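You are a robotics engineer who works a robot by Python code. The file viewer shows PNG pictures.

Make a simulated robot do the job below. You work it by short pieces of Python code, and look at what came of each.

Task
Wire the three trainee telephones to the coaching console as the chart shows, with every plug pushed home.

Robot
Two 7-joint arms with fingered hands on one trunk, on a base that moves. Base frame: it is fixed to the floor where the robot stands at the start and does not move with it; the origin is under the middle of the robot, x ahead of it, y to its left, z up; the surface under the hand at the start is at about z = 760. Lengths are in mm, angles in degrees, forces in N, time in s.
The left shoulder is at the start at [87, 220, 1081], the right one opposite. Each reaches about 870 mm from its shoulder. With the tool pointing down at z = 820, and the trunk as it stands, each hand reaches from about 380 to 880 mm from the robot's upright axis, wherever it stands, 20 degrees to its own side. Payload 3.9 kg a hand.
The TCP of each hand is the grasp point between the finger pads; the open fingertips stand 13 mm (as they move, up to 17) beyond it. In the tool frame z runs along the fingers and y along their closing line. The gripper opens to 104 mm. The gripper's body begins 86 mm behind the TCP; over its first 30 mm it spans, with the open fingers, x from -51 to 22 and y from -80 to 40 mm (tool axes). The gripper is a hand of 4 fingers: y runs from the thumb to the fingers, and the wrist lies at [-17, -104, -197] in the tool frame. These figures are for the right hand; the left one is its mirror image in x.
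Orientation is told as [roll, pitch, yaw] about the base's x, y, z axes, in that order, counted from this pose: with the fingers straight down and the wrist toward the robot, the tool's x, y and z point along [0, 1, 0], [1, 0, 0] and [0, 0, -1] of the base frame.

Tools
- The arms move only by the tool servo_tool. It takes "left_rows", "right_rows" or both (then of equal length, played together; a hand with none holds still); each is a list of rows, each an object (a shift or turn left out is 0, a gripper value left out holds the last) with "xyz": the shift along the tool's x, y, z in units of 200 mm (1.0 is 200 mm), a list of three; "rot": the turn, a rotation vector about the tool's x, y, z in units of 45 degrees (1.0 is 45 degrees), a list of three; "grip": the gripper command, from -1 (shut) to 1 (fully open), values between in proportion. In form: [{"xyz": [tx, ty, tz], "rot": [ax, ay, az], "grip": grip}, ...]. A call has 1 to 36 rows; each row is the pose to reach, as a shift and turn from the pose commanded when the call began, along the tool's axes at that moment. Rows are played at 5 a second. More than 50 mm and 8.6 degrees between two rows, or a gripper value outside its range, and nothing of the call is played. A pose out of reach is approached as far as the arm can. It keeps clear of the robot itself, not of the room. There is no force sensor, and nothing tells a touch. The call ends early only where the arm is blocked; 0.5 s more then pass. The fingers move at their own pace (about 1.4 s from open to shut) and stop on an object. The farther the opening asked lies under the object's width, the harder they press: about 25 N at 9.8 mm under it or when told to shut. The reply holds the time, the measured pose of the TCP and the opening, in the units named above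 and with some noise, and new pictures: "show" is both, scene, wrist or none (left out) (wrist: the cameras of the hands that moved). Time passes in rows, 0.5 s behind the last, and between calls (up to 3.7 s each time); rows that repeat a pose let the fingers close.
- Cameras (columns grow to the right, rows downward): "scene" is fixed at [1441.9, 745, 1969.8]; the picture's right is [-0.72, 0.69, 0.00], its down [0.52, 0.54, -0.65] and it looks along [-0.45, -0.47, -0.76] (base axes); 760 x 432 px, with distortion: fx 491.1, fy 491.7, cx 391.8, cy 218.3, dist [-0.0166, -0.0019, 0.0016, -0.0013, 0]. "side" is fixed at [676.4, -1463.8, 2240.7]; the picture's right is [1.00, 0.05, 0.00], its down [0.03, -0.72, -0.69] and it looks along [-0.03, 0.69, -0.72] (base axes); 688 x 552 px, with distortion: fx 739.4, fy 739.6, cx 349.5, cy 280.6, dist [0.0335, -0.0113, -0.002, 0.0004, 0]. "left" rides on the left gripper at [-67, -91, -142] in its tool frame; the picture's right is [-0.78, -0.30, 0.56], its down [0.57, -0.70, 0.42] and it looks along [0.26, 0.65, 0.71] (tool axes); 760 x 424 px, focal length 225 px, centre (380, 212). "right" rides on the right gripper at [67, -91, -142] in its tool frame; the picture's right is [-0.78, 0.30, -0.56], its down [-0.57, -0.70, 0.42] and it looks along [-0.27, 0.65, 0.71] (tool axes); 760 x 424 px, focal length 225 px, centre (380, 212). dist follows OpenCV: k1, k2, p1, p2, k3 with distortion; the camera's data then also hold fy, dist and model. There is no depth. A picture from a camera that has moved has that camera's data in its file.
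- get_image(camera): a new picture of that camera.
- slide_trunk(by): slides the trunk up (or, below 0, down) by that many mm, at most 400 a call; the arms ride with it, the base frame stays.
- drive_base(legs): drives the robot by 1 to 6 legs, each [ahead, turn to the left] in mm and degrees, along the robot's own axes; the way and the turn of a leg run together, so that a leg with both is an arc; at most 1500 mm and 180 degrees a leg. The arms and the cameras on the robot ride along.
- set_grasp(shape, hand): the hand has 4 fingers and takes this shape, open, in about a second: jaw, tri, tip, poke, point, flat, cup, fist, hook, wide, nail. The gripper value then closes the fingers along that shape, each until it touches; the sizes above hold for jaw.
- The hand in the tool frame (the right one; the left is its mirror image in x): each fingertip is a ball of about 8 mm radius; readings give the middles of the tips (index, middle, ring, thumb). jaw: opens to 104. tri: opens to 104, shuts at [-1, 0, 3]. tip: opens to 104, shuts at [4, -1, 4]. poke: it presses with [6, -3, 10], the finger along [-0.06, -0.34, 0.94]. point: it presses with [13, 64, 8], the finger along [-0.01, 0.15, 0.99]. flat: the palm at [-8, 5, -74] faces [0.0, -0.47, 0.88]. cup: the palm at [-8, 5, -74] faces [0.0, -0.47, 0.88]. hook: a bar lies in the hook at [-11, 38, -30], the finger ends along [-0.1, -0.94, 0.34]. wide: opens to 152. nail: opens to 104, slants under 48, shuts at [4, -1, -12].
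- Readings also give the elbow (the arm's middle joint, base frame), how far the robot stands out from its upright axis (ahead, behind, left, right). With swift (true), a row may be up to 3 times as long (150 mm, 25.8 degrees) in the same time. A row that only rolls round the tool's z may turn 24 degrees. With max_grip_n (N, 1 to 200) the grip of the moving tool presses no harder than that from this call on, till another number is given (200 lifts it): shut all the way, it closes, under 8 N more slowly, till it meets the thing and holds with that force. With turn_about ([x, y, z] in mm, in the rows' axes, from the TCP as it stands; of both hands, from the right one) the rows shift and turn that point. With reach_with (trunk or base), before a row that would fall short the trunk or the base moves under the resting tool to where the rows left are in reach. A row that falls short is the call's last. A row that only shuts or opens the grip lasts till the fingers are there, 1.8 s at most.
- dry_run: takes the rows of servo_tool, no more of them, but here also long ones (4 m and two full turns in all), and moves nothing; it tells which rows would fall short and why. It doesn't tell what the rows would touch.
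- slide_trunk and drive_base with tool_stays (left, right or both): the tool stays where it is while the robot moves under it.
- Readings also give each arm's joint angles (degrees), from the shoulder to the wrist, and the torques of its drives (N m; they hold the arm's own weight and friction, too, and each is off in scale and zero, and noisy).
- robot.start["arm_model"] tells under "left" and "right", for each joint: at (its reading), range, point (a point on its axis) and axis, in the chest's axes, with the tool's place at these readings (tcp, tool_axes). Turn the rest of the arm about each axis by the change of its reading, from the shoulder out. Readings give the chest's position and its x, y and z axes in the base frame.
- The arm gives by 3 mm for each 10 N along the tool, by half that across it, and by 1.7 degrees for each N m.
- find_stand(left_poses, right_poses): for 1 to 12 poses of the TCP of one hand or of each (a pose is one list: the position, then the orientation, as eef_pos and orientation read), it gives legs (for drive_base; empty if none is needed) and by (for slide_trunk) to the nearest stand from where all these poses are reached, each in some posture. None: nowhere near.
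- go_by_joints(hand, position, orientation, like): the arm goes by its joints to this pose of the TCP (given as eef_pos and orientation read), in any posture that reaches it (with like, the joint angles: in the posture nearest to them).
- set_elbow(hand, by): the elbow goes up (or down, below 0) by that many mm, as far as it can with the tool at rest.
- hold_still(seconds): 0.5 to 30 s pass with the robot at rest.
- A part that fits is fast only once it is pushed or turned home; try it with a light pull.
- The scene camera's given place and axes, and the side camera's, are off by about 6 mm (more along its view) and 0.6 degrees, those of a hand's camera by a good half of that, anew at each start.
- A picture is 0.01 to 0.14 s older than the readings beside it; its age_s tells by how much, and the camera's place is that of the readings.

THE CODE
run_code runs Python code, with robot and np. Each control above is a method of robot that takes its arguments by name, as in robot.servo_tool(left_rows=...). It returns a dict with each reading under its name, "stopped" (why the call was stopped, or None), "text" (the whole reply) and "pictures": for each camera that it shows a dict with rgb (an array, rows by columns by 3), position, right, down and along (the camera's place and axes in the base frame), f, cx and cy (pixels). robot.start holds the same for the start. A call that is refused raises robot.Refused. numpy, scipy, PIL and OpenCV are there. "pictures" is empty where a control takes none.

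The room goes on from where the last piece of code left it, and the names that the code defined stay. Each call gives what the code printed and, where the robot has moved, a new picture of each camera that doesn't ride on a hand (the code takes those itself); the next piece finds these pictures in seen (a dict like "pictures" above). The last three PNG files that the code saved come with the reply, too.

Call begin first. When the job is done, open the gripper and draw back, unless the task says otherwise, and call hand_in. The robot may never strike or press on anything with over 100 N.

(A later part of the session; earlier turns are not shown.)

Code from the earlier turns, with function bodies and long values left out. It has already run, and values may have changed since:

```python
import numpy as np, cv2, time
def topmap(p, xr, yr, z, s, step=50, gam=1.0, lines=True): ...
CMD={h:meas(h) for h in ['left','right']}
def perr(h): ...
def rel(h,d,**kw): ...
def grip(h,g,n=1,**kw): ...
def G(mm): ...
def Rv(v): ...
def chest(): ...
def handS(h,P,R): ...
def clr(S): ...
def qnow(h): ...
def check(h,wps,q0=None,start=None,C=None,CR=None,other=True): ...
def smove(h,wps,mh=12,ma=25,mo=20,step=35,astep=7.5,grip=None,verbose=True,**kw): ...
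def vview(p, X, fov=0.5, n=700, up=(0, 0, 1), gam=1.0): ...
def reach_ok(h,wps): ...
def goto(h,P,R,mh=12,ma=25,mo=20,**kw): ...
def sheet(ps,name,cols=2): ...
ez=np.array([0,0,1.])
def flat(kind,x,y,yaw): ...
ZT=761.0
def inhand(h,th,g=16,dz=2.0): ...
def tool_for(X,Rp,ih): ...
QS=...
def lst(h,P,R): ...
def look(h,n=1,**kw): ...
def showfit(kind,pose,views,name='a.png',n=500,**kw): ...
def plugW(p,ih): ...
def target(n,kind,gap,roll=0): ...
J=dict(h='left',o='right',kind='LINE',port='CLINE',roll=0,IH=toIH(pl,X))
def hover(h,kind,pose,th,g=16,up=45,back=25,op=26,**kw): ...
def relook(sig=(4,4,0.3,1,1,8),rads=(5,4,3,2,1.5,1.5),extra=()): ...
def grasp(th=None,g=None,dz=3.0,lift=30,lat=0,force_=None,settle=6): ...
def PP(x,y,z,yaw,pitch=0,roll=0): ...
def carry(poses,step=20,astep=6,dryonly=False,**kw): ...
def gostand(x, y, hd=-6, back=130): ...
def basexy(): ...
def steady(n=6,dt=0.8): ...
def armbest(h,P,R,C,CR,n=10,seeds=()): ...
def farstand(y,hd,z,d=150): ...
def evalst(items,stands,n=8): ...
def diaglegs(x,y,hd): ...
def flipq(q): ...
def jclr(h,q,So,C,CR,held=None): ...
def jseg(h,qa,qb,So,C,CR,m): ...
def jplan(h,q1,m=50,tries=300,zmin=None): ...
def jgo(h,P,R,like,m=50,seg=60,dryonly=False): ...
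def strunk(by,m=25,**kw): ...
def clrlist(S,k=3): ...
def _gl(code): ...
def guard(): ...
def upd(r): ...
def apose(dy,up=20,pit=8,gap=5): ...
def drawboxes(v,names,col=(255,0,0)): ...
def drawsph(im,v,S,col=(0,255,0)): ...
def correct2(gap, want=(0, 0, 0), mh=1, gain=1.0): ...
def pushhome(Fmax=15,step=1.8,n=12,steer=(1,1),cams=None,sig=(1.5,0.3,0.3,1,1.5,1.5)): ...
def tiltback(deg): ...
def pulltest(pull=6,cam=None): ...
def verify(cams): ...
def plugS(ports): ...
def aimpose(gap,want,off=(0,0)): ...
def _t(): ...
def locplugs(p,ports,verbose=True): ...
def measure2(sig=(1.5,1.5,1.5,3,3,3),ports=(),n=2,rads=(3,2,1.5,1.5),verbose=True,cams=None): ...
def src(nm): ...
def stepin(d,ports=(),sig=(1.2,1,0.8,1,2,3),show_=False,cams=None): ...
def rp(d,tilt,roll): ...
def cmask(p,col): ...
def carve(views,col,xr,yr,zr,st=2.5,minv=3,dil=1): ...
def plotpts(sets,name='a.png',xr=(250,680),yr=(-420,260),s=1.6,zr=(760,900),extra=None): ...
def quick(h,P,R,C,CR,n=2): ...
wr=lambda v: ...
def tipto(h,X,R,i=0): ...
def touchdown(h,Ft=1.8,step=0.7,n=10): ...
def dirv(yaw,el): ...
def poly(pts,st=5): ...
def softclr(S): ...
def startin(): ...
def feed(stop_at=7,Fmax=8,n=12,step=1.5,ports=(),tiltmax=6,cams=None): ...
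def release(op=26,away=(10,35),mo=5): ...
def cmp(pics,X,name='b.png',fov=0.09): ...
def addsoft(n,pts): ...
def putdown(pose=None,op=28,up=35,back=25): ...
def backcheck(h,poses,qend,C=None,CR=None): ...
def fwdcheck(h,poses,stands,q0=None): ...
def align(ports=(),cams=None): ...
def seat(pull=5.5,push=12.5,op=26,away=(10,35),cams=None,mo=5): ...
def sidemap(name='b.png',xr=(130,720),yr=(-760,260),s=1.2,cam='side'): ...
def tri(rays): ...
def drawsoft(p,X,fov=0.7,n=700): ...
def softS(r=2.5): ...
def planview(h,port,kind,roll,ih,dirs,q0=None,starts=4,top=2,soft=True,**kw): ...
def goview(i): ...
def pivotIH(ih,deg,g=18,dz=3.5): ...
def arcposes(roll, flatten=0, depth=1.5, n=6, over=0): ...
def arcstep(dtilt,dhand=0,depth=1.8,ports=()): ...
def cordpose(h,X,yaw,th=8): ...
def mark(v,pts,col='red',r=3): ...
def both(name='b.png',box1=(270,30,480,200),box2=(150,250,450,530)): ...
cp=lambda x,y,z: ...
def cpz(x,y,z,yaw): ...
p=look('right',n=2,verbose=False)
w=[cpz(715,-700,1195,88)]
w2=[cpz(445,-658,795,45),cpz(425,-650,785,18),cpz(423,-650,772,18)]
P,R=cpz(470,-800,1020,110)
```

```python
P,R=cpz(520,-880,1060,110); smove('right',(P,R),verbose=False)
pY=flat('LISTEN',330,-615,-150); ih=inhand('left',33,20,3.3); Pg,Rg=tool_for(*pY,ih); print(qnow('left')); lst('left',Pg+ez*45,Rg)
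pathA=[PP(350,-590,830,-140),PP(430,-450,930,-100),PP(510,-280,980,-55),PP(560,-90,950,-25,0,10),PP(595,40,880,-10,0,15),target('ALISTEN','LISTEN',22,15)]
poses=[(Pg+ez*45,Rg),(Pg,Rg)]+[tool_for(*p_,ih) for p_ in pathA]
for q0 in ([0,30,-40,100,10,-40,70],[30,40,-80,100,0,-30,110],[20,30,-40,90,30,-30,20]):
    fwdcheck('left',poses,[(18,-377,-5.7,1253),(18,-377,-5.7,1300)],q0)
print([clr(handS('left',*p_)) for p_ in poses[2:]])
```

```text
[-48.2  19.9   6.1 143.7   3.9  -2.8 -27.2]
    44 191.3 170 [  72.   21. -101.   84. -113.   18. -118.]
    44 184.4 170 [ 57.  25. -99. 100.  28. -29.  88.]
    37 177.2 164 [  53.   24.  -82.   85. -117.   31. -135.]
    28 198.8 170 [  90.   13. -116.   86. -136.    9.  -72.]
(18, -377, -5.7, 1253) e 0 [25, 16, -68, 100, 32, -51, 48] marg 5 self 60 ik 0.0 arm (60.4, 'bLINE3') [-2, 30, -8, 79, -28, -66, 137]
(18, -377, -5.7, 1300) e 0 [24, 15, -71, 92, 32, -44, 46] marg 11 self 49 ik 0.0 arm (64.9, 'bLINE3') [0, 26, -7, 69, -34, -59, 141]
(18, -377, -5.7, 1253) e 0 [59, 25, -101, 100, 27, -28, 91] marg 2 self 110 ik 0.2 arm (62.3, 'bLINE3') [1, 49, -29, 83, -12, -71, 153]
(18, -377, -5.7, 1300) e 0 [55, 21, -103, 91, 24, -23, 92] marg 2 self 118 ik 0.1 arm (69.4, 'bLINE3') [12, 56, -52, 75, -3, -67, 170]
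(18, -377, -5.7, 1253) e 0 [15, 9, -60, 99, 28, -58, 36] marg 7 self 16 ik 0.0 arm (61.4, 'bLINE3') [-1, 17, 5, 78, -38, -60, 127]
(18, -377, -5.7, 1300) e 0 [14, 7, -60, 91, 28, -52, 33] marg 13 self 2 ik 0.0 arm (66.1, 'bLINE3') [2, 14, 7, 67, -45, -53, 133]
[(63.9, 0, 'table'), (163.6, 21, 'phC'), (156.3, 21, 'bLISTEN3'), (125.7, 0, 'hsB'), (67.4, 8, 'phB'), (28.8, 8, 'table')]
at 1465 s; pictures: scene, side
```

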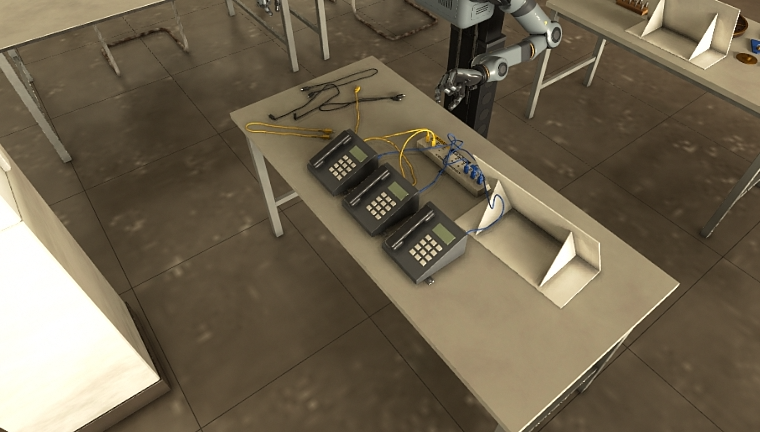

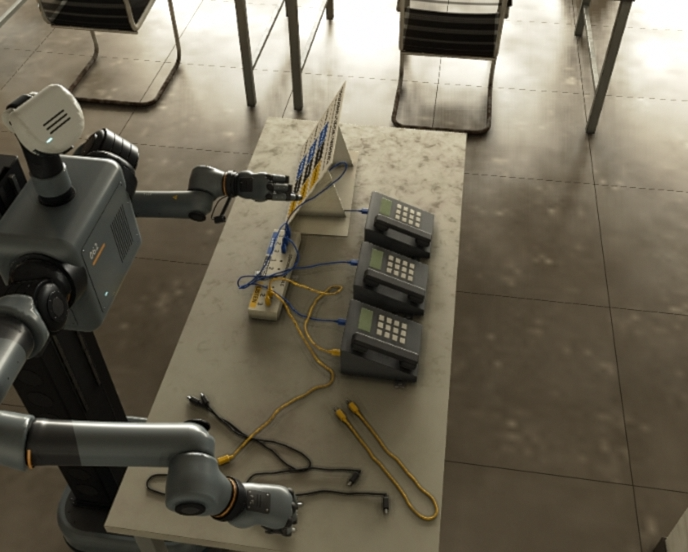

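```python
ih=inhand('left',28,20,3.3)
VW=planview('left','ALISTEN','LISTEN',5,ih,[(-105,10),(-125,12),(-165,15)],q0=[10,35,-25,70,-20,-70,145],starts=6,top=2,q0s=[[50,0,-70,35,50,40,-20],[29,12,-53,55,30,47,-25],[45,-10,-90,30,45,53,-23]])
```

```text
holder q [  5.  40. -15.  79.  -5. -71. 134.] err 0.0 arm (88.6, 8, 'bLINE3') self 192
  0 (-105, 10) cost 5.41 pen 0.0 L 402 yaw -113 el 23 sep 38 [ 550.  -64. 1049.] [49, -11, -35, 54, 129, -50, -148] (1, (119.5, 'hsC'), 12, 136, 'soft', 95)
  1 (-105, 10) cost 5.41 pen 0.0 L 375 yaw -102 el 23 sep 40 [ 641.  -79. 1051.] [66, -10, -85, 33, 40, 47, -39] (1, (76.5, 'phC'), 76, 73, 'soft', 108)
  2 (-125, 12) cost 5.36 pen 0.0 L 346 yaw -117 el 18 sep 44 [ 632.  -89. 1007.] [46, -11, -66, 57, 67, 28, -89] (1, (87.2, 'bLISTEN3'), 67, -85, 'soft', 28)
  3 (-125, 12) cost 5.37 pen 0.0 L 363 yaw -125 el 23 sep 39 [ 591.  -51. 1017.] [63, -8, -87, 54, 80, 43, -38] (1, (80.1, 'bLISTEN3'), 37, -6, 'soft', 40)
  4 (-165, 15) cost 5.91 pen 0.0 L 376 yaw -130 el 30 sep 33 [ 573.  -13. 1053.] [87, -6, -97, 66, 124, 40, -68] None
  5 (-165, 15) cost 5.91 pen 0.0 L 370 yaw -131 el 29 sep 34 [ 605.  -50. 1023.] [82, -8, -99, 61, 130, 51, -49] (2, (114.2, 'bLISTEN2'), 48, -23, 'soft', 77)
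at 1465 s; pictures: scene, side
```

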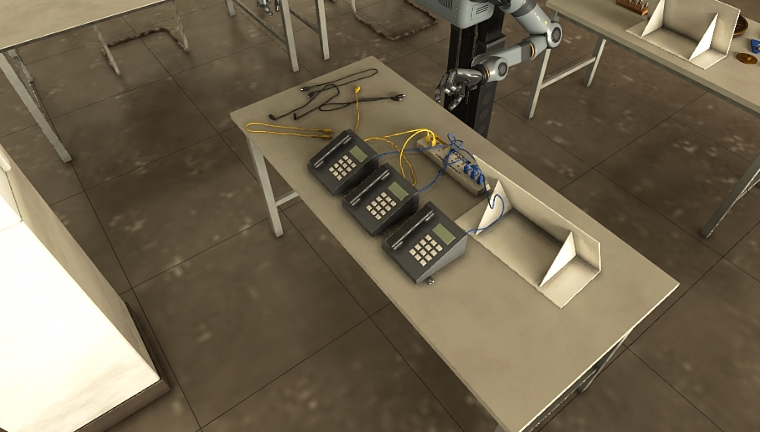

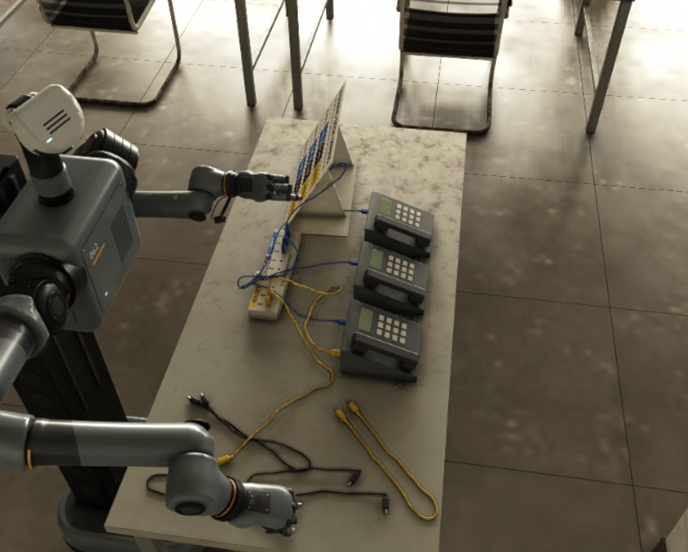

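```python
ih=inhand('left',28,20,3.3); Pg,Rg=tool_for(*pY,ih)
pathA=[PP(350,-590,830,-140),PP(430,-450,930,-100),PP(510,-280,980,-55),PP(560,-90,950,-25,0,3),PP(595,40,880,-10,0,5),target('ALISTEN','LISTEN',22,5),target('ALISTEN','LISTEN',-20,5)]
poses=[(Pg+ez*45,Rg),(Pg,Rg)]+[tool_for(*p_,ih) for p_ in pathA]
fwdcheck('left',poses,[(25,-270,-6,1253),(25,-270,-6,1310),(30,-220,-6,1280),(25,-270,-15,1280)],[40,20,-85,95,30,-40,70])
for st in [(25,-270,-6,1280),(30,-220,-6,1280)]:
    C,CR=np.array([st[0],st[1],st[3]],float),Rv([0,0,st[2]])
    print(st,armbest('left',*poses[-1],C,CR,6,QS),armbest('left',*tool_for(*target('APOWER','POWER',-14,18),ih),C,CR,6,QS))
```

```text
(25, -270, -6, 1253) e 0 [46, 2, -85, 81, 29, -44, 70] marg 3 self 85 ik 0.0 arm (82.8, 'bLINE3') [10, 38, -28, 84, -5, -83, 144]
(25, -270, -6, 1310) e 0 [43, -2, -87, 70, 28, -36, 68] marg 12 self 63 ik 0.0 arm (86.9, 'bLINE3') [11, 32, -28, 72, -11, -75, 146]
(30, -220, -6, 1280) e 0 [47, -11, -86, 62, 32, -38, 68] marg 3 self 61 ik 0.1 arm (78.7, 'chart') [11, 31, -31, 80, -11, -84, 147]
(25, -270, -15, 1280) e 0 [40, 10, -82, 84, 22, -42, 75] marg 6 self 76 ik 0.0 arm (84.7, 'chart') [-1, 40, -19, 85, -7, -79, 147]
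(25, -270, -6, 1280) (88, 88, [9, 27, -19, 76, -17, -77, 138]) (69, 69, [12, 35, -30, 69, -19, -77, 148])
(30, -220, -6, 1280) (86, 86, [9, 22, -21, 78, -21, -82, 140]) (65, 65, [11, 29, -29, 71, -25, -81, 147])
at 1465 s; pictures: none, as the robot has not moved
```

```python
strunk(45); P,R=cpz(480,-680,1090,100); smove('right',(P,R),verbose=False); print(qnow('right'))
gostand(25,-265,-6,back=130); print(basexy(),chest()[0])
ih=inhand('left',28,20,3.3); Pg,Rg=tool_for(*pY,ih); print(CMD['right'][0])
P,R=cpz(560,-780,1080,100); smove('right',(P,R),verbose=False)
jgo('left',Pg+ez*120,Rg,[43,2,-85,85,28,-50,68],dryonly=True)
```

```text
trunk None [17.5, -377.6, 1297.5]
[  9.6 105.1 -21.8 140.5  57.6 -44.5  70.6]
legs [[-137.0, 0.0], [0.0, 90.0], [116.0, 0.0], [0.0, -90.0], [130.0, 0.0]] (115.2, 8, 'chart') (24, -265, -6)
drive None [20.6, -260.9, -5.2] [28.3, -259.0, 1297.5]
[  20.6 -260.9   -5.2] [  28.3 -259.  1297.5]
[ 489.1 -563.5 1092.5]
jgo [[-48, 20, 6, 143, 1, -2, -24], [47, 0, -81, 82, 31, -49, 67]] 43
at 1480 s; pictures: scene, side
```

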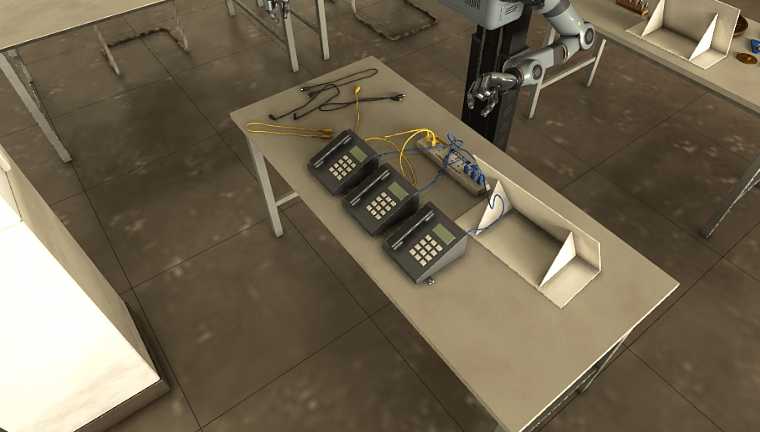

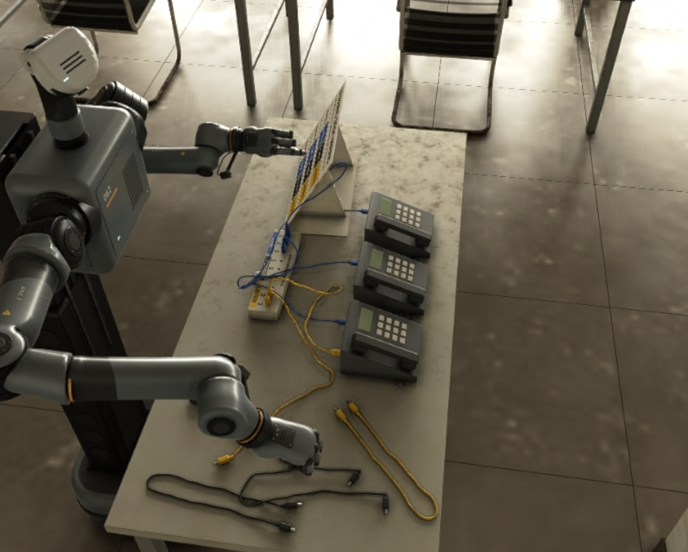

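```python
jgo('left',Pg+ez*120,Rg,[43,2,-85,85,28,-50,68])
hover('left','LISTEN',pY,28,g=20,up=45,back=30,op=28)
p=J['vs'][0]; topmap(p,(270,420),(-680,-540),ZT+6,4,20,gam=0.6,lines=False).save('b.png')
```

```text
jgo [[-48, 20, 6, 143, 1, -2, -24], [47, 0, -81, 82, 31, -49, 67]] 43
   now [ 47.9   0.2 -81.9  82.4  31.2 -47.5  69. ]
loc 533 left no features
fit LISTEN [(533, 21, 103)] dx [  9.12  -1.75  -0.     0.04   0.05 -10.8 ] sd [0.76 0.31 0.3  1.   1.   1.05] {}
plug [ 320.29 -615.99  767.04] [   0.03    0.05 -160.8 ] q [ 45.8  -1.8 -85.6  68.6  34.  -35.5  63.5]
at 1486 s; pictures: scene, side, a.png, b.png
```

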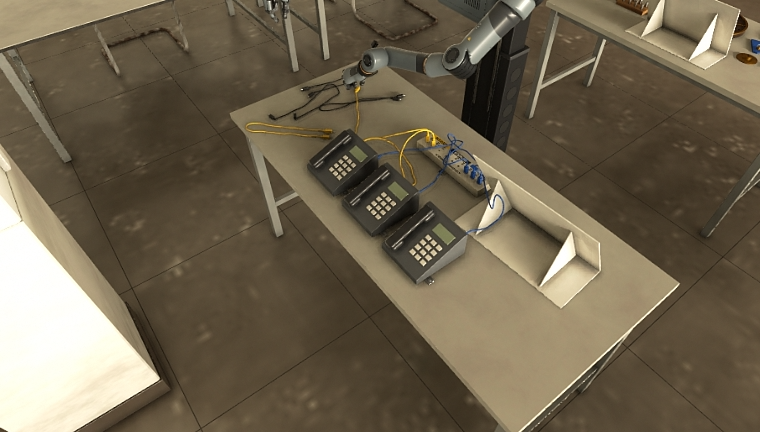

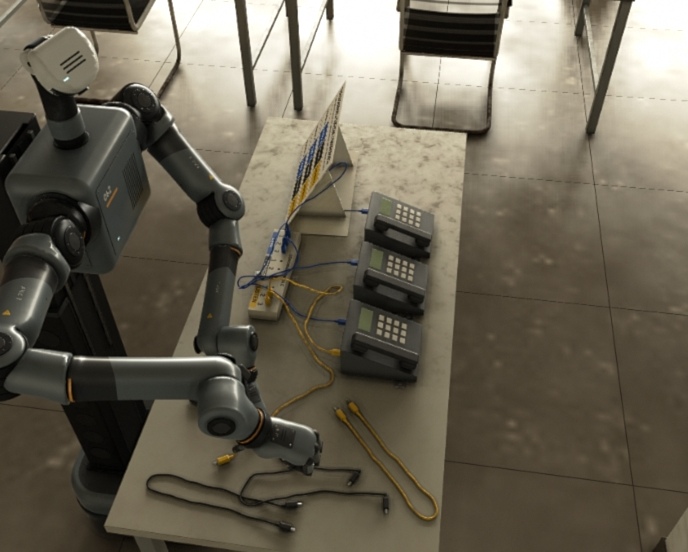

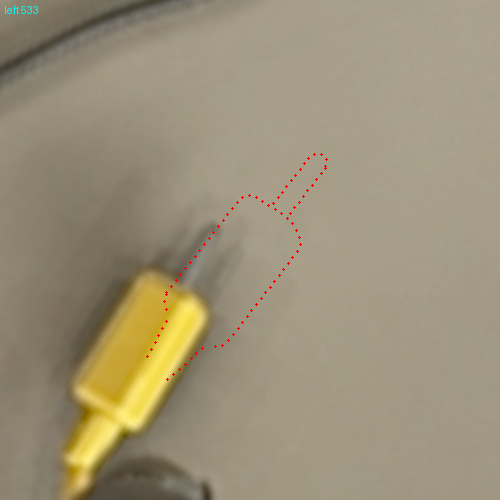

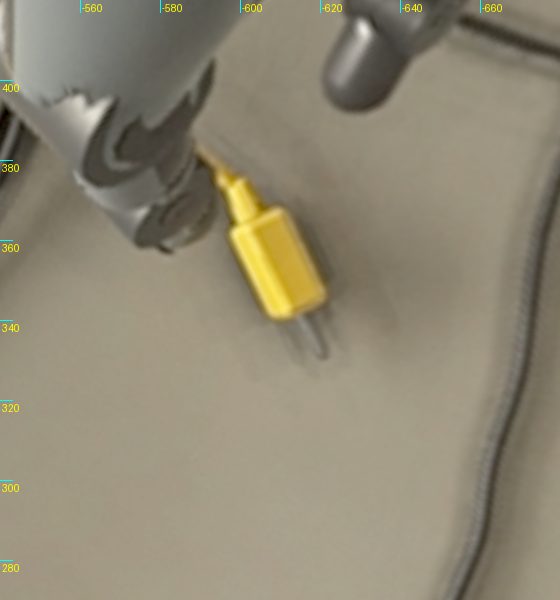

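```python
J['pose']=flat('LISTEN',342,-614.5,-152); X=relook(sig=(3,3,0.3,1,1,6))
```

```text
loc 534 left no features
fit LISTEN [(534, 72, 94)] dx [-0.68  0.64 -0.02  0.17 -0.17 -1.31] sd [0.16 0.14 0.3  0.91 0.96 0.56] {}
plug [ 342.77 -614.5   767.06] [   0.17   -0.17 -153.31] q [ 45.8  -1.8 -85.6  68.6  33.9 -35.5  63.5]
at 1487 s; pictures: scene, side, a.png
```

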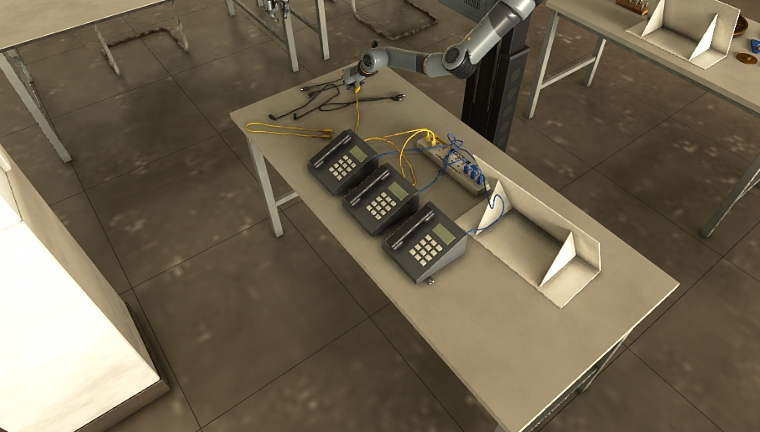

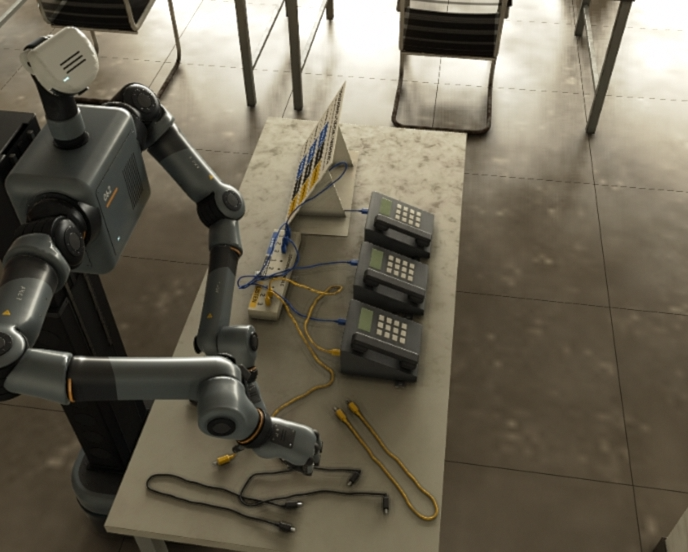

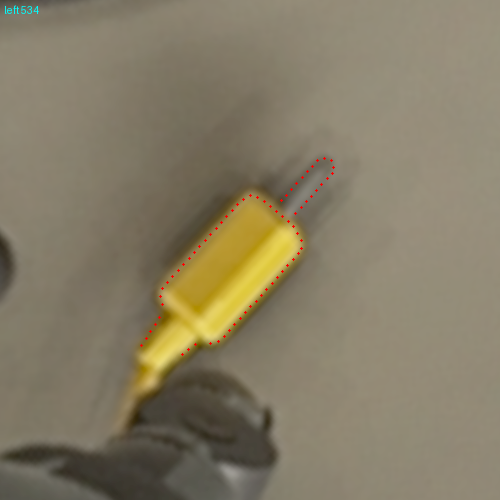

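```python
grasp(28,19.5,dz=3.4,lift=35,force_=15,settle=2); steady(3)
J.update(port='ALISTEN',roll=5)
pathA=[PP(360,-580,850,-140),PP(430,-450,930,-100),PP(510,-290,980,-55),PP(560,-100,960,-25,0,3),PP(595,40,890,-10,0,5),target('ALISTEN','LISTEN',22,5)]
carry(pathA,dryonly=True)
```

```text
down: off [ 1.19 -1.31  0.56] perr [ 0.2  -0.09  1.75] F [-0.1 -2.4 -6.4]
closed 4.1 [ -8.3   9.3   3.5   1.3 -11.5   2.7]
fit LISTEN [(536, 61, 84)] dx [ 0.93 -1.75 -0.62  3.22 -1.24 -0.68] sd [0.14 0.37 0.85 1.88 2.11 0.96] {}
held 4.9 [ -8.3   9.3   3.5  -0.3 -13.6   3.4] tips in plug [array([-18.5,  12.7,   4.3]), array([-19. , -11.5,   4.6])] [   3.22   -1.26 -153.88]
[[0.0, -0.2, -0.0, -0.5], [0.0, -0.1, -0.0, -0.1], [0.0, -0.2, -0.0, -0.4]]
{'hand': (31.6, 0, 'chartbase'), 'arm': (76.0, 9, 'chart'), 'marg': 5, 'ikerr': np.float64(0.0), 'other': 268, 'self': 108, 'q': array([ 10.,  46., -41.,  87.,   4., -80., 156.])} True
at 1499 s; pictures: scene, side, a.png
```

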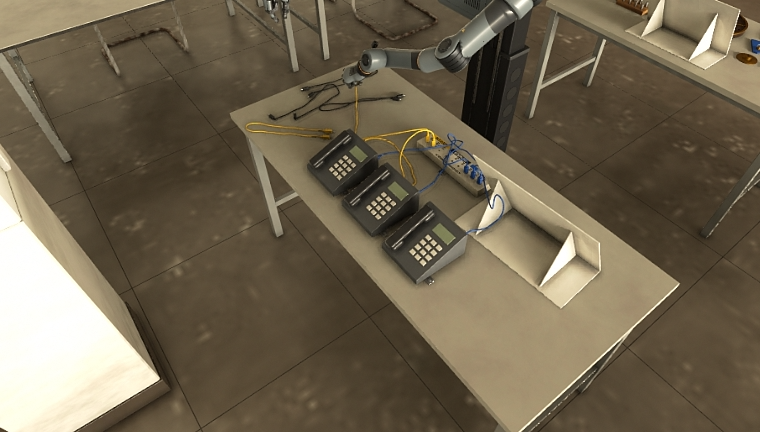

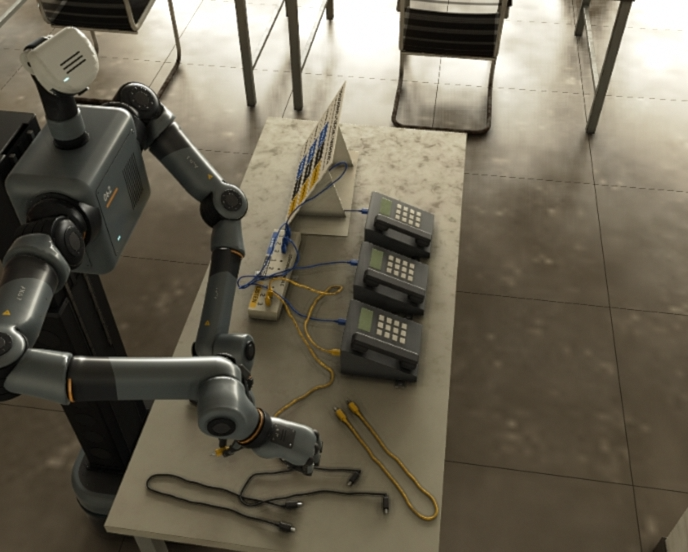

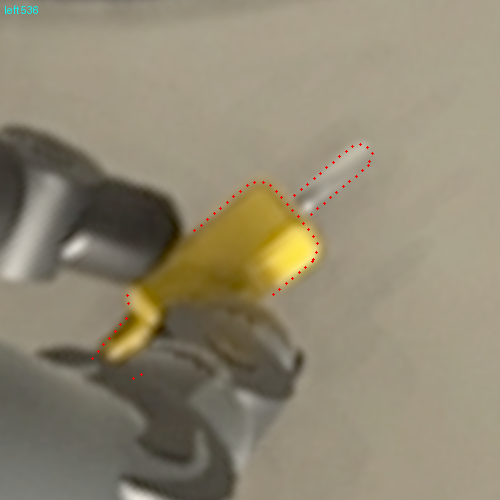

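```python
carry(pathA[:3],step=12,astep=4,mh=12); upd(robot.hold_still(seconds=0.5)); both(box1=(300,20,520,230),box2=(170,200,430,470))
p=look('left'); X=plugW(p,J['IH']); showfit('LISTEN',X,[p],'a.png',n=500,half=60,gam=0.6,up=ez)
```

```text
left at [497.5, -269.6, 985.5] [-25.3, 9.0, 51.2] err [ 0.46 -0.47  0.13] [ 0.02 -0.01 -0.04] q [30.1, 32.5, -64.2, 124.5, 4.7, -107.3, 139.2] gap 4.9
   clr (47.3, 0, 'table') (192.3, 5, 'bLISTEN3') now arm (206.3, 3, 'bLINE3')
loc 537 left {'con': 6, 'tC': 3, 'kC': 2} out 1 med 0.18 d [-0.2   0.17  0.51  0.03  0.01  0.04]
at 1508 s; pictures: scene, side, b.png, a.png
```

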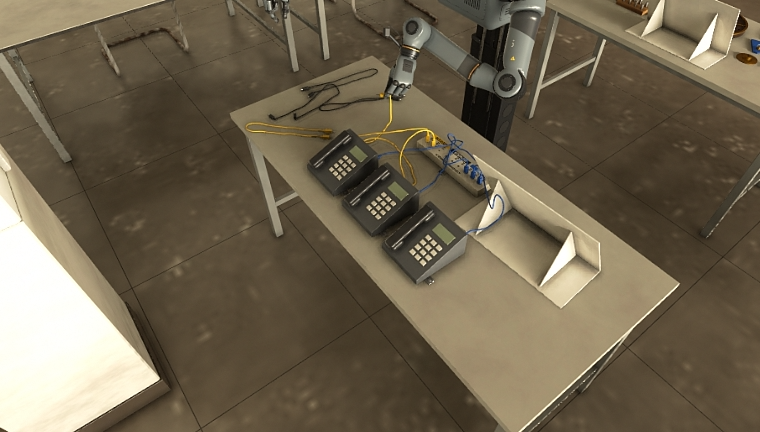

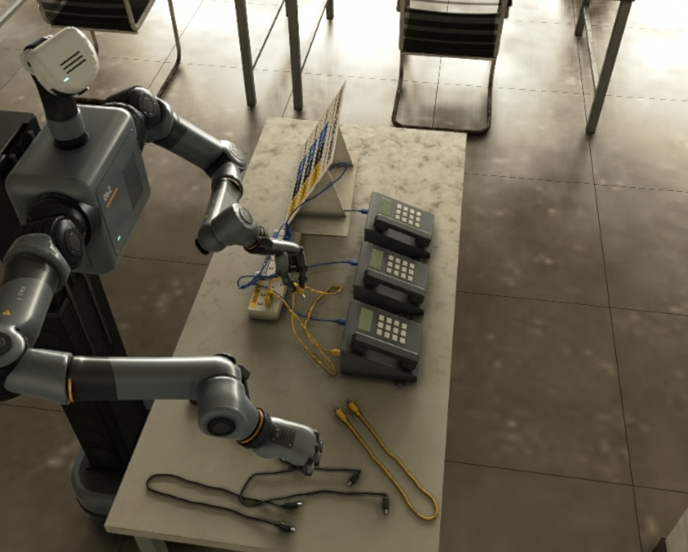

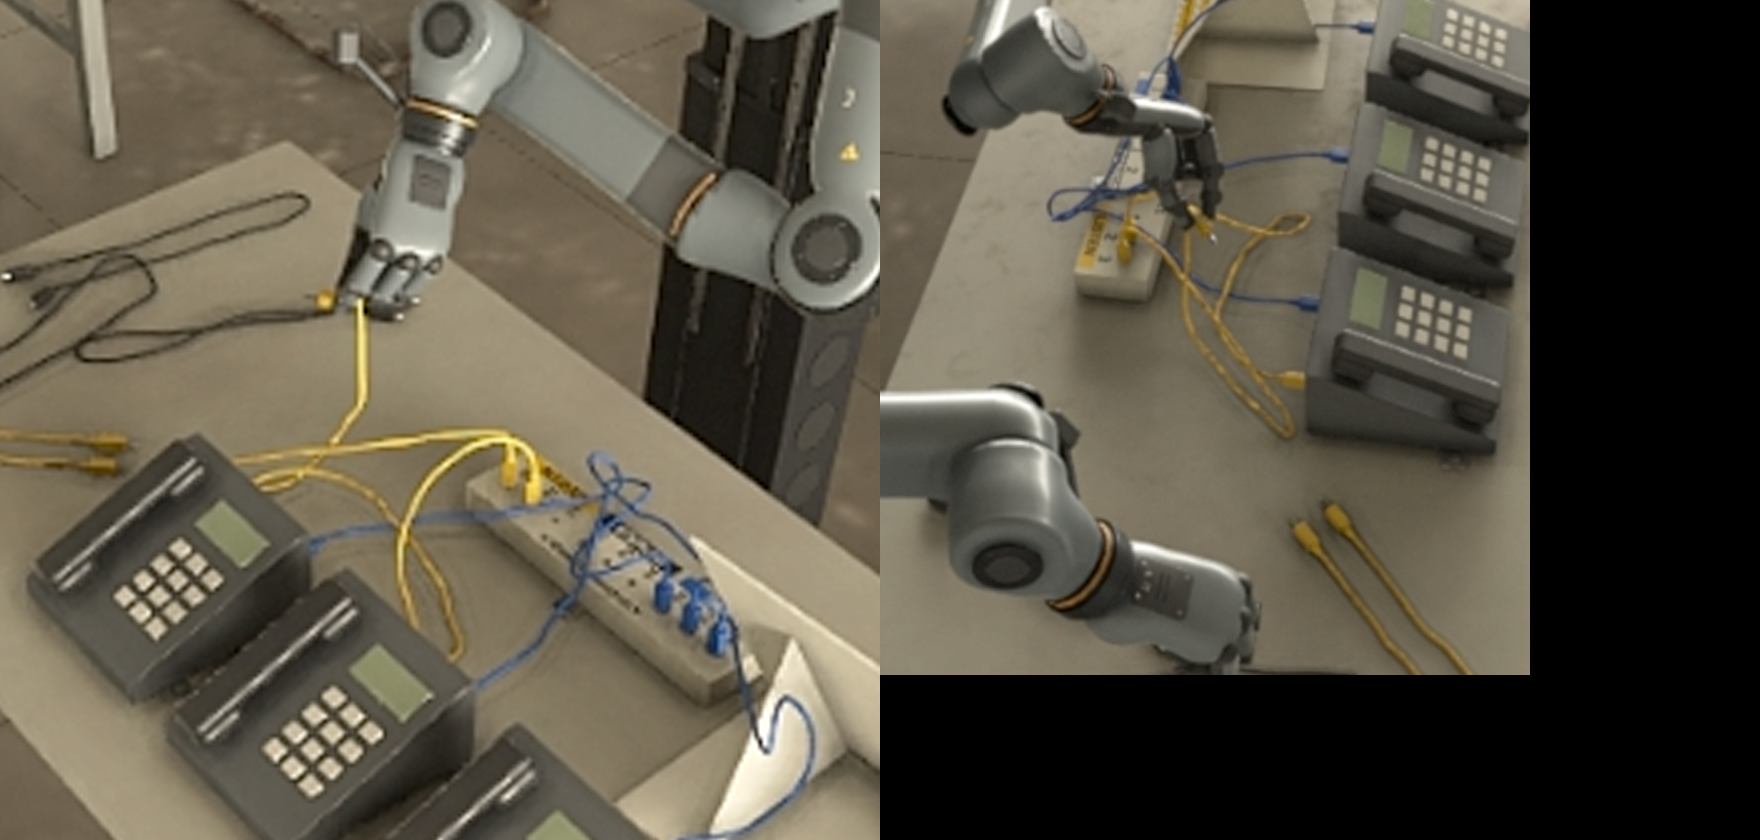

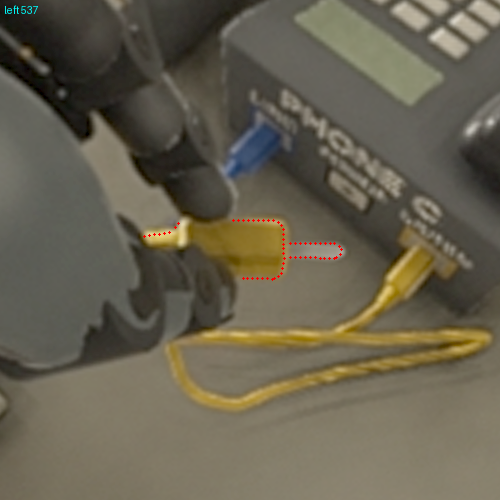

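```python
pathA=[PP(530,-190,1010,-38,0,2),PP(560,-70,1000,-22,0,3),PP(590,20,930,-10,0,5),PP(610,90,850,-6,0,5),target('ALISTEN','LISTEN',20,5)]
carry(pathA,dryonly=True)
carry(pathA[:3],step=10,astep=4,mh=12); upd(robot.hold_still(seconds=0.5)); both(box1=(320,40,540,250),box2=(200,160,430,430))
p=look('left'); X=plugW(p,J['IH']); showfit('LISTEN',X,[p],'a.png',n=500,half=60,gam=0.6,up=ez)
```

```text
{'hand': (30.8, 26, 'chart'), 'arm': (72.5, 9, 'chart'), 'marg': 2, 'ikerr': np.float64(0.2), 'other': 357, 'self': 123, 'q': array([ 23.,  58., -62.,  90.,  17., -77., 170.])} True
left at [567.4, 25.4, 935.7] [-26.4, 4.3, 96.0] err [1.41 0.27 0.24] [-0.11  0.29 -0.11] q [18.3, 57.2, -47.9, 116.1, 15.5, -102.9, 162.1] gap 4.8
   clr (73.2, 7, 'chart') (179.8, 8, 'chart') now arm (180.8, 8, 'chart')
loc 538 left {'con': 11, 'tB': 3, 'tA': 3, 'kB': 12, 'kA': 7} out 1 med 0.11 d [ 0.24  0.15  0.63  0.08 -0.05 -0.02]
at 1516 s; pictures: scene, side, b.png, a.png
```

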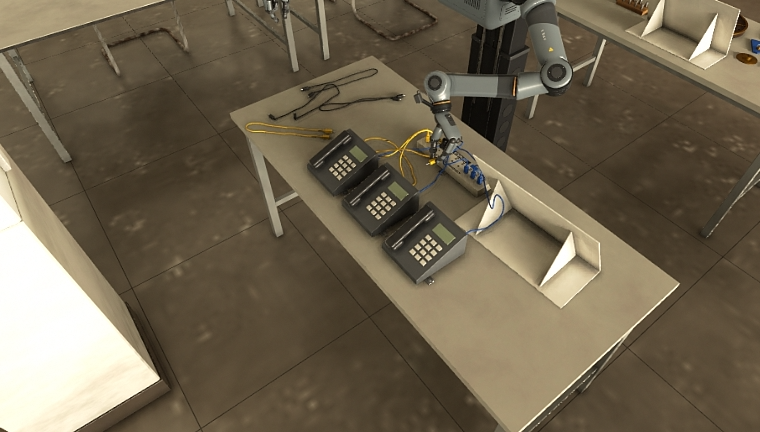

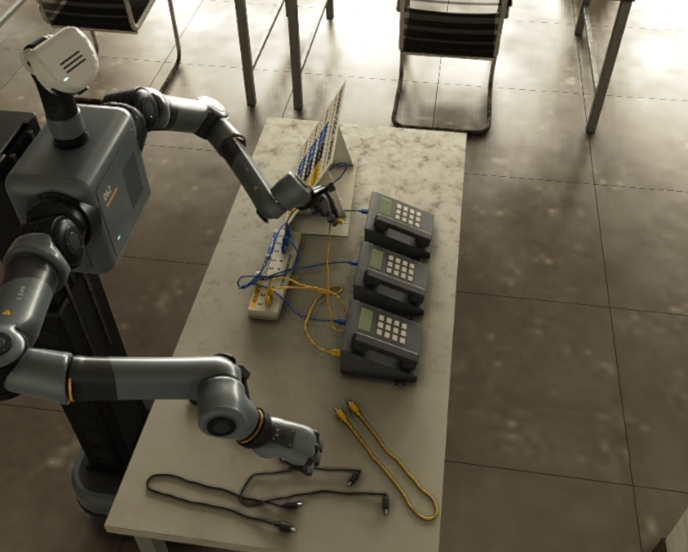

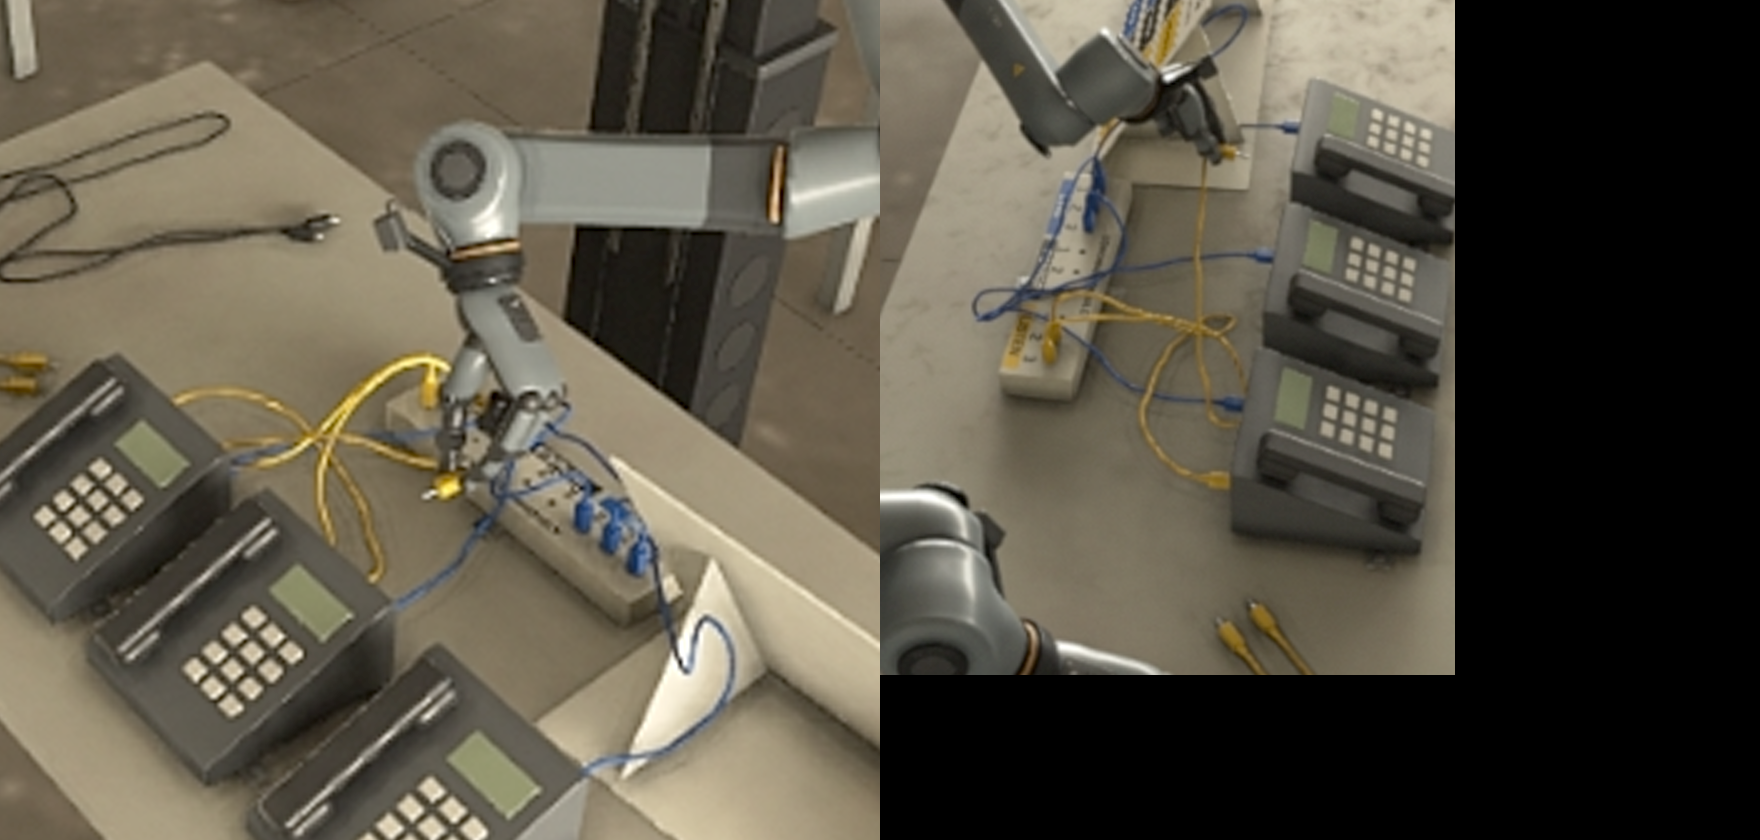

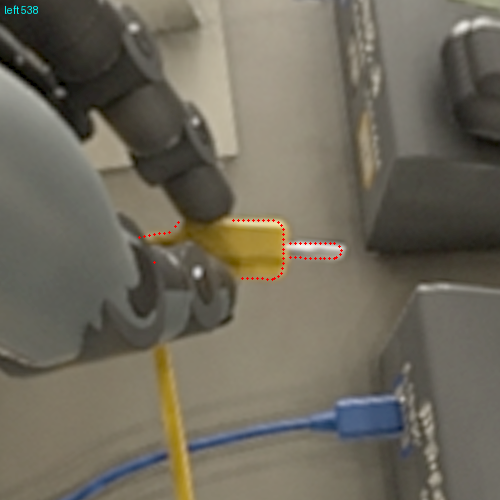

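```python
upd(robot.set_elbow(hand='left',by=-50)); print(qnow('left'),perr('left'))
carry(pathA[3:],dryonly=True)
carry(pathA[3:],step=8,astep=4,mh=12); upd(robot.hold_still(seconds=0.5)); both(box1=(320,40,540,250),box2=(200,160,430,430))
p=look('left'); X=plugW(p,J['IH']); showfit('LISTEN',X,[p],'a.png',n=500,half=60,gam=0.6,up=ez)
addsoft('Y1',[(402,-161,830),(410,-160,862),(440,-158,882),(490,-155,878),(550,-160,845),(595,-175,810),(590,-200,800),(560,-180,815),(555,-130,850),(565,-50,825),(580,40,805),(597,122,799)])
VW=planview('left','ALISTEN','LISTEN',5,J['IH'],[(-105,12),(-122,14)],starts=6,top=3,q0s=[[50,0,-70,35,50,40,-20],[46,-11,-66,57,67,28,-89],[66,-10,-85,33,40,47,-39]])
```

```text
[  10.3   45.7  -36.7  113.5    3.5 -105.2  150.4] (array([1.21, 0.27, 0.04]), array([-0.09,  0.1 , -0.19]))
{'hand': (30.8, 26, 'chart'), 'arm': (76.1, 9, 'chart'), 'marg': 12, 'ikerr': np.float64(0.0), 'other': 532, 'self': 190, 'q': array([ 10.,  45., -39.,  86.,   3., -80., 154.])} True
left at [595.8, 124.3, 804.6] [-26.5, 4.3, 100.0] err [ 1.25 -1.28  0.65] [-0.11  0.19 -0.03] q [10.0, 44.6, -39.2, 85.5, 2.9, -80.1, 154.3] gap 4.8
   clr (30.8, 26, 'chart') (76.1, 9, 'chart') now arm (76.4, 9, 'chart')
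loc 539 left {'A': 2, 'tA': 2, 'kA': 11} out 2 med 0.23 d [-0.36 -0.35  0.09  0.01 -0.05 -0.07]
holder q [ 13.  43. -40.  82.   3. -79. 153.] err 0.0 arm (73.7, 9, 'chart') self 196
  0 (-105, 12) cost 5.25 pen 0.0 L 323 yaw -106 el 20 sep 45 [ 652.  -48. 1022.] [82, -5, -132, 51, 108, 71, -57] (1, (61.8, 'phC'), 48, 27, 'soft', 42)
  1 (-105, 12) cost 5.25 pen 0.0 L 343 yaw -112 el 25 sep 41 [ 631.  -48. 1048.] [35, 0, -57, 64, 6, 26, -47] (1, (106.0, 'phC'), 40, -12, 'soft', 55)
  2 (-105, 12) cost 5.26 pen 0.0 L 310 yaw -109 el 25 sep 41 [ 673.  -29. 1019.] [86, -6, -127, 53, 119, 59, -60] (1, (86.3, 'phB'), 48, 17, 'soft', 51)
  3 (-122, 14) cost 5.23 pen 0.0 L 282 yaw -112 el 23 sep 43 [707. -33. 968.] [60, -10, -84, 34, 79, 33, -55] (2, (73.1, 'phB'), 49, 32, 'soft', 33)
  4 (-122, 14) cost 5.28 pen 0.0 L 320 yaw -119 el 26 sep 39 [ 634.   -7. 1006.] [51, -10, -71, 32, 25, 46, 2] (1, (86.4, 'phC'), 28, 86, 'soft', 42)
  5 (-122, 14) cost 5.34 pen 0.0 L 326 yaw -122 el 28 sep 37 [ 637.  -11. 1010.] [85, -7, -128, 54, 119, 62, -21] (1, (106.5, 'phC'), 35, 57, 'soft', 52)
at 1523 s; pictures: scene, side, b.png, a.png
```

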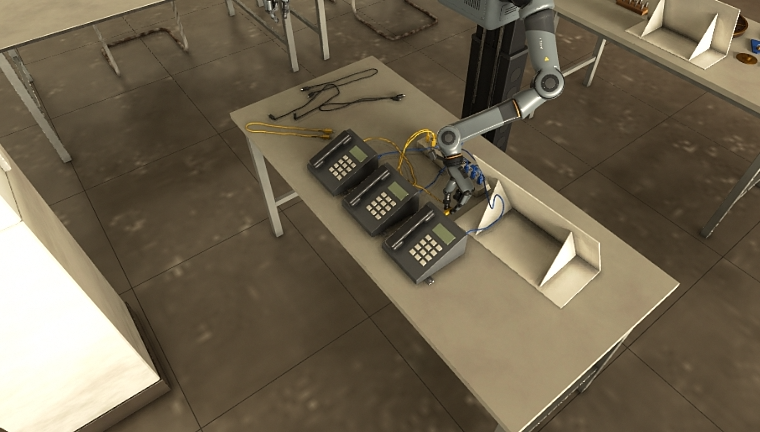

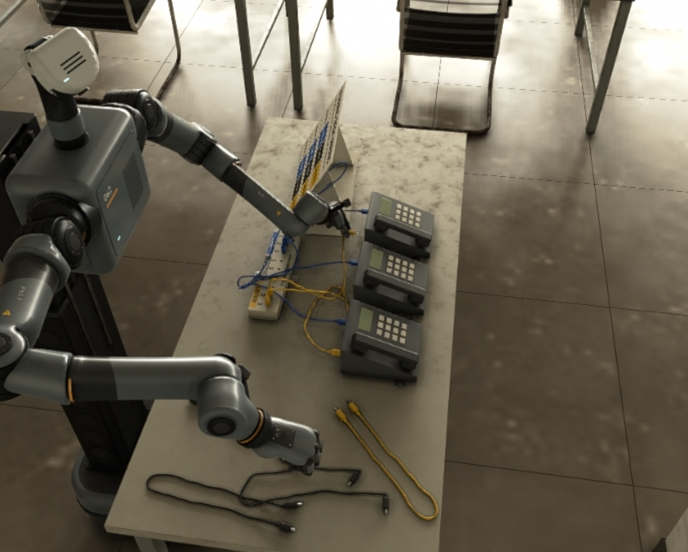

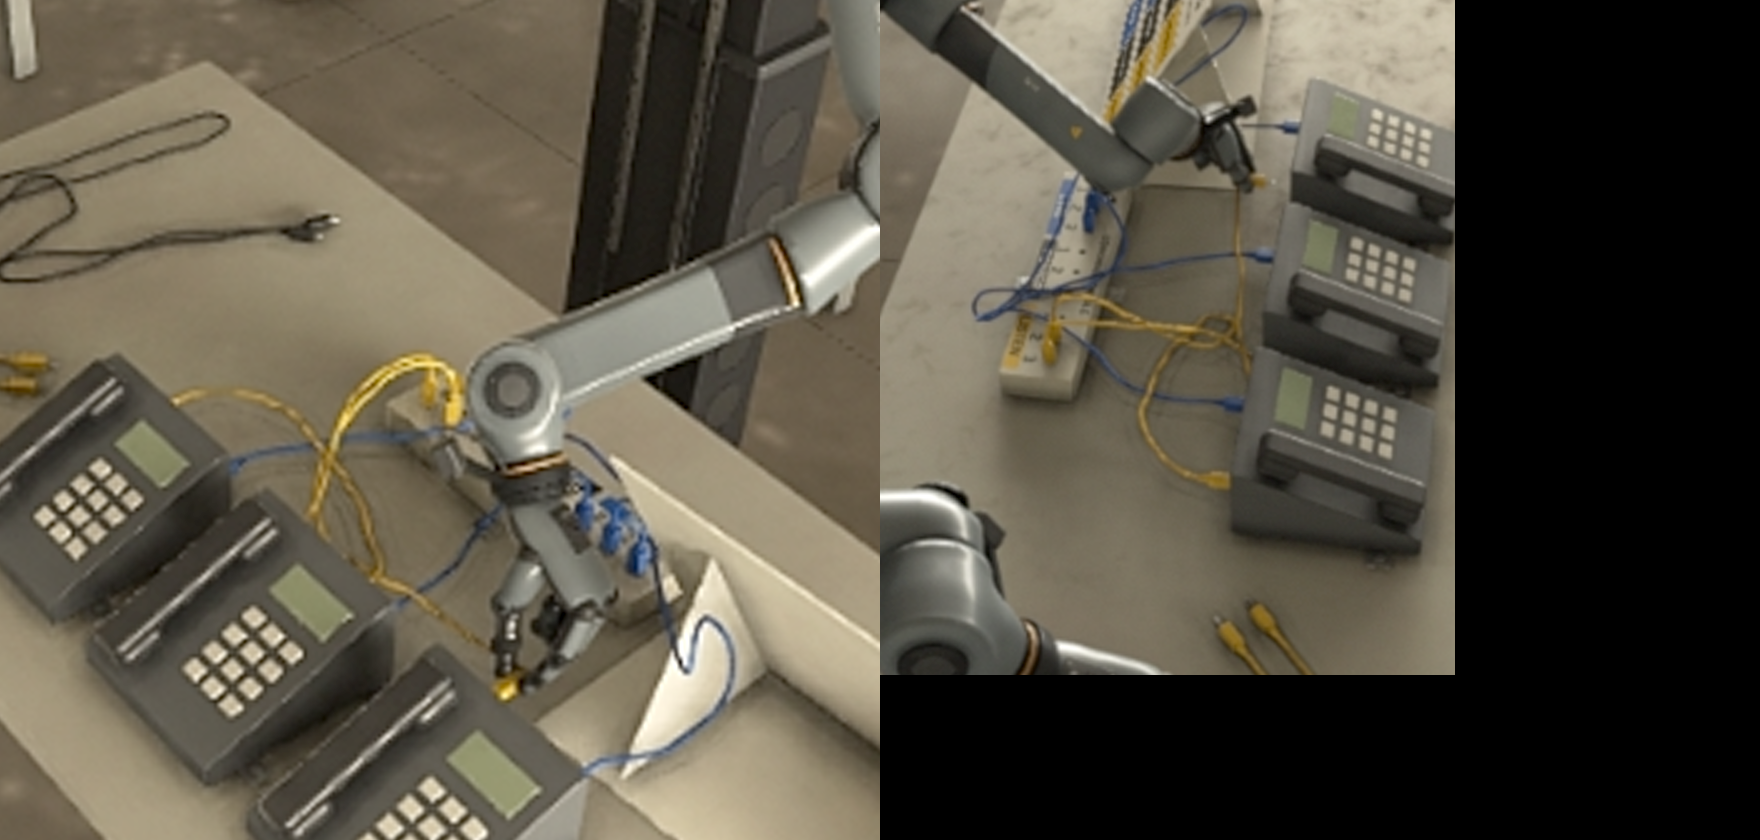

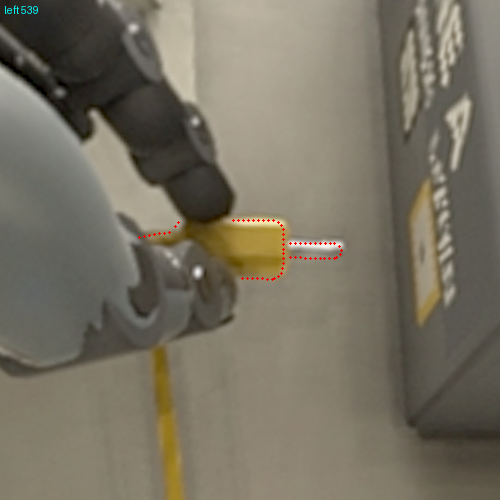

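```python
for n in ['goview','measure2','showJ','align','startin','feed','seat','porterr']:
    try:
        src(n)
    except Exception as e:
        print(n,e)
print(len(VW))
```

```text
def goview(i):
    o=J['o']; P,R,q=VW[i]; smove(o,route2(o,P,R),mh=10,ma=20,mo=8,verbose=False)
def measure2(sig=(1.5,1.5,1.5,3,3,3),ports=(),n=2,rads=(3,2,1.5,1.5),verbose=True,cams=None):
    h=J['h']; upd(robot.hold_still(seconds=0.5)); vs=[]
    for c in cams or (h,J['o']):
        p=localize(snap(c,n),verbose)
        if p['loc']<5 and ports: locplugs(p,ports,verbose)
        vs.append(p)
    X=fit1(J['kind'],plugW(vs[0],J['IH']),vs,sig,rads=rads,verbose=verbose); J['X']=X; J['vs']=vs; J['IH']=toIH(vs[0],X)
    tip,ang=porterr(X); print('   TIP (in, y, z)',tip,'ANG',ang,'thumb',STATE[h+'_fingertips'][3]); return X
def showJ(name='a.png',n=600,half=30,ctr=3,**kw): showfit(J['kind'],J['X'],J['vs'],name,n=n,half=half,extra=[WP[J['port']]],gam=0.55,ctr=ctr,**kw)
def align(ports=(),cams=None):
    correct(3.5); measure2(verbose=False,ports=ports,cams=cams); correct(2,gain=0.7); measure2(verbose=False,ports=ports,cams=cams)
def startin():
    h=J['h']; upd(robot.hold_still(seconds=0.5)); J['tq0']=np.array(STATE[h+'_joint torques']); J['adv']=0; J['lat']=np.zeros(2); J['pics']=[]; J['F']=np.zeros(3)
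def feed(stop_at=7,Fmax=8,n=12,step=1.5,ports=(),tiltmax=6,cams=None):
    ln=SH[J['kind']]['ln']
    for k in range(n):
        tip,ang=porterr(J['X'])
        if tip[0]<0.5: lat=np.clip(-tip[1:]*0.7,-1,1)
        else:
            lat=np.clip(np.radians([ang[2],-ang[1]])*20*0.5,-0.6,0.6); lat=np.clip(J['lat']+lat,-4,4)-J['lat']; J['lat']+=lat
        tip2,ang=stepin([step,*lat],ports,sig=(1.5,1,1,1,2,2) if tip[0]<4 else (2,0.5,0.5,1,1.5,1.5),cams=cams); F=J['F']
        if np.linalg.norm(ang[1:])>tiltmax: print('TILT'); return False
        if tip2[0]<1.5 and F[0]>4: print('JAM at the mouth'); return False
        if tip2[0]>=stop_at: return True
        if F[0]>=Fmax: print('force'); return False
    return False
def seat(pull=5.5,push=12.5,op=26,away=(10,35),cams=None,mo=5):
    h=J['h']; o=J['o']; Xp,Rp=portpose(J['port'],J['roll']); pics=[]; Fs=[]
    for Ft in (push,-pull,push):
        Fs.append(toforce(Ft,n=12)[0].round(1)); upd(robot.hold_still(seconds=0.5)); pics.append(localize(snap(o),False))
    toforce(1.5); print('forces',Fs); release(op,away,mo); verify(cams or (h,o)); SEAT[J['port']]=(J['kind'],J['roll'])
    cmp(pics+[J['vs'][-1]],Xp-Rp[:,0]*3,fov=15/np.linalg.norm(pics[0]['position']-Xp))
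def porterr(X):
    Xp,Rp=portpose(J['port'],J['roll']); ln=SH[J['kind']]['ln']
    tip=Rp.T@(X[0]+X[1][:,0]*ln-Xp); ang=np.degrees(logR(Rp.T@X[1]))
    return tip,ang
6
at 1523 s; pictures: none, as the robot has not moved
```

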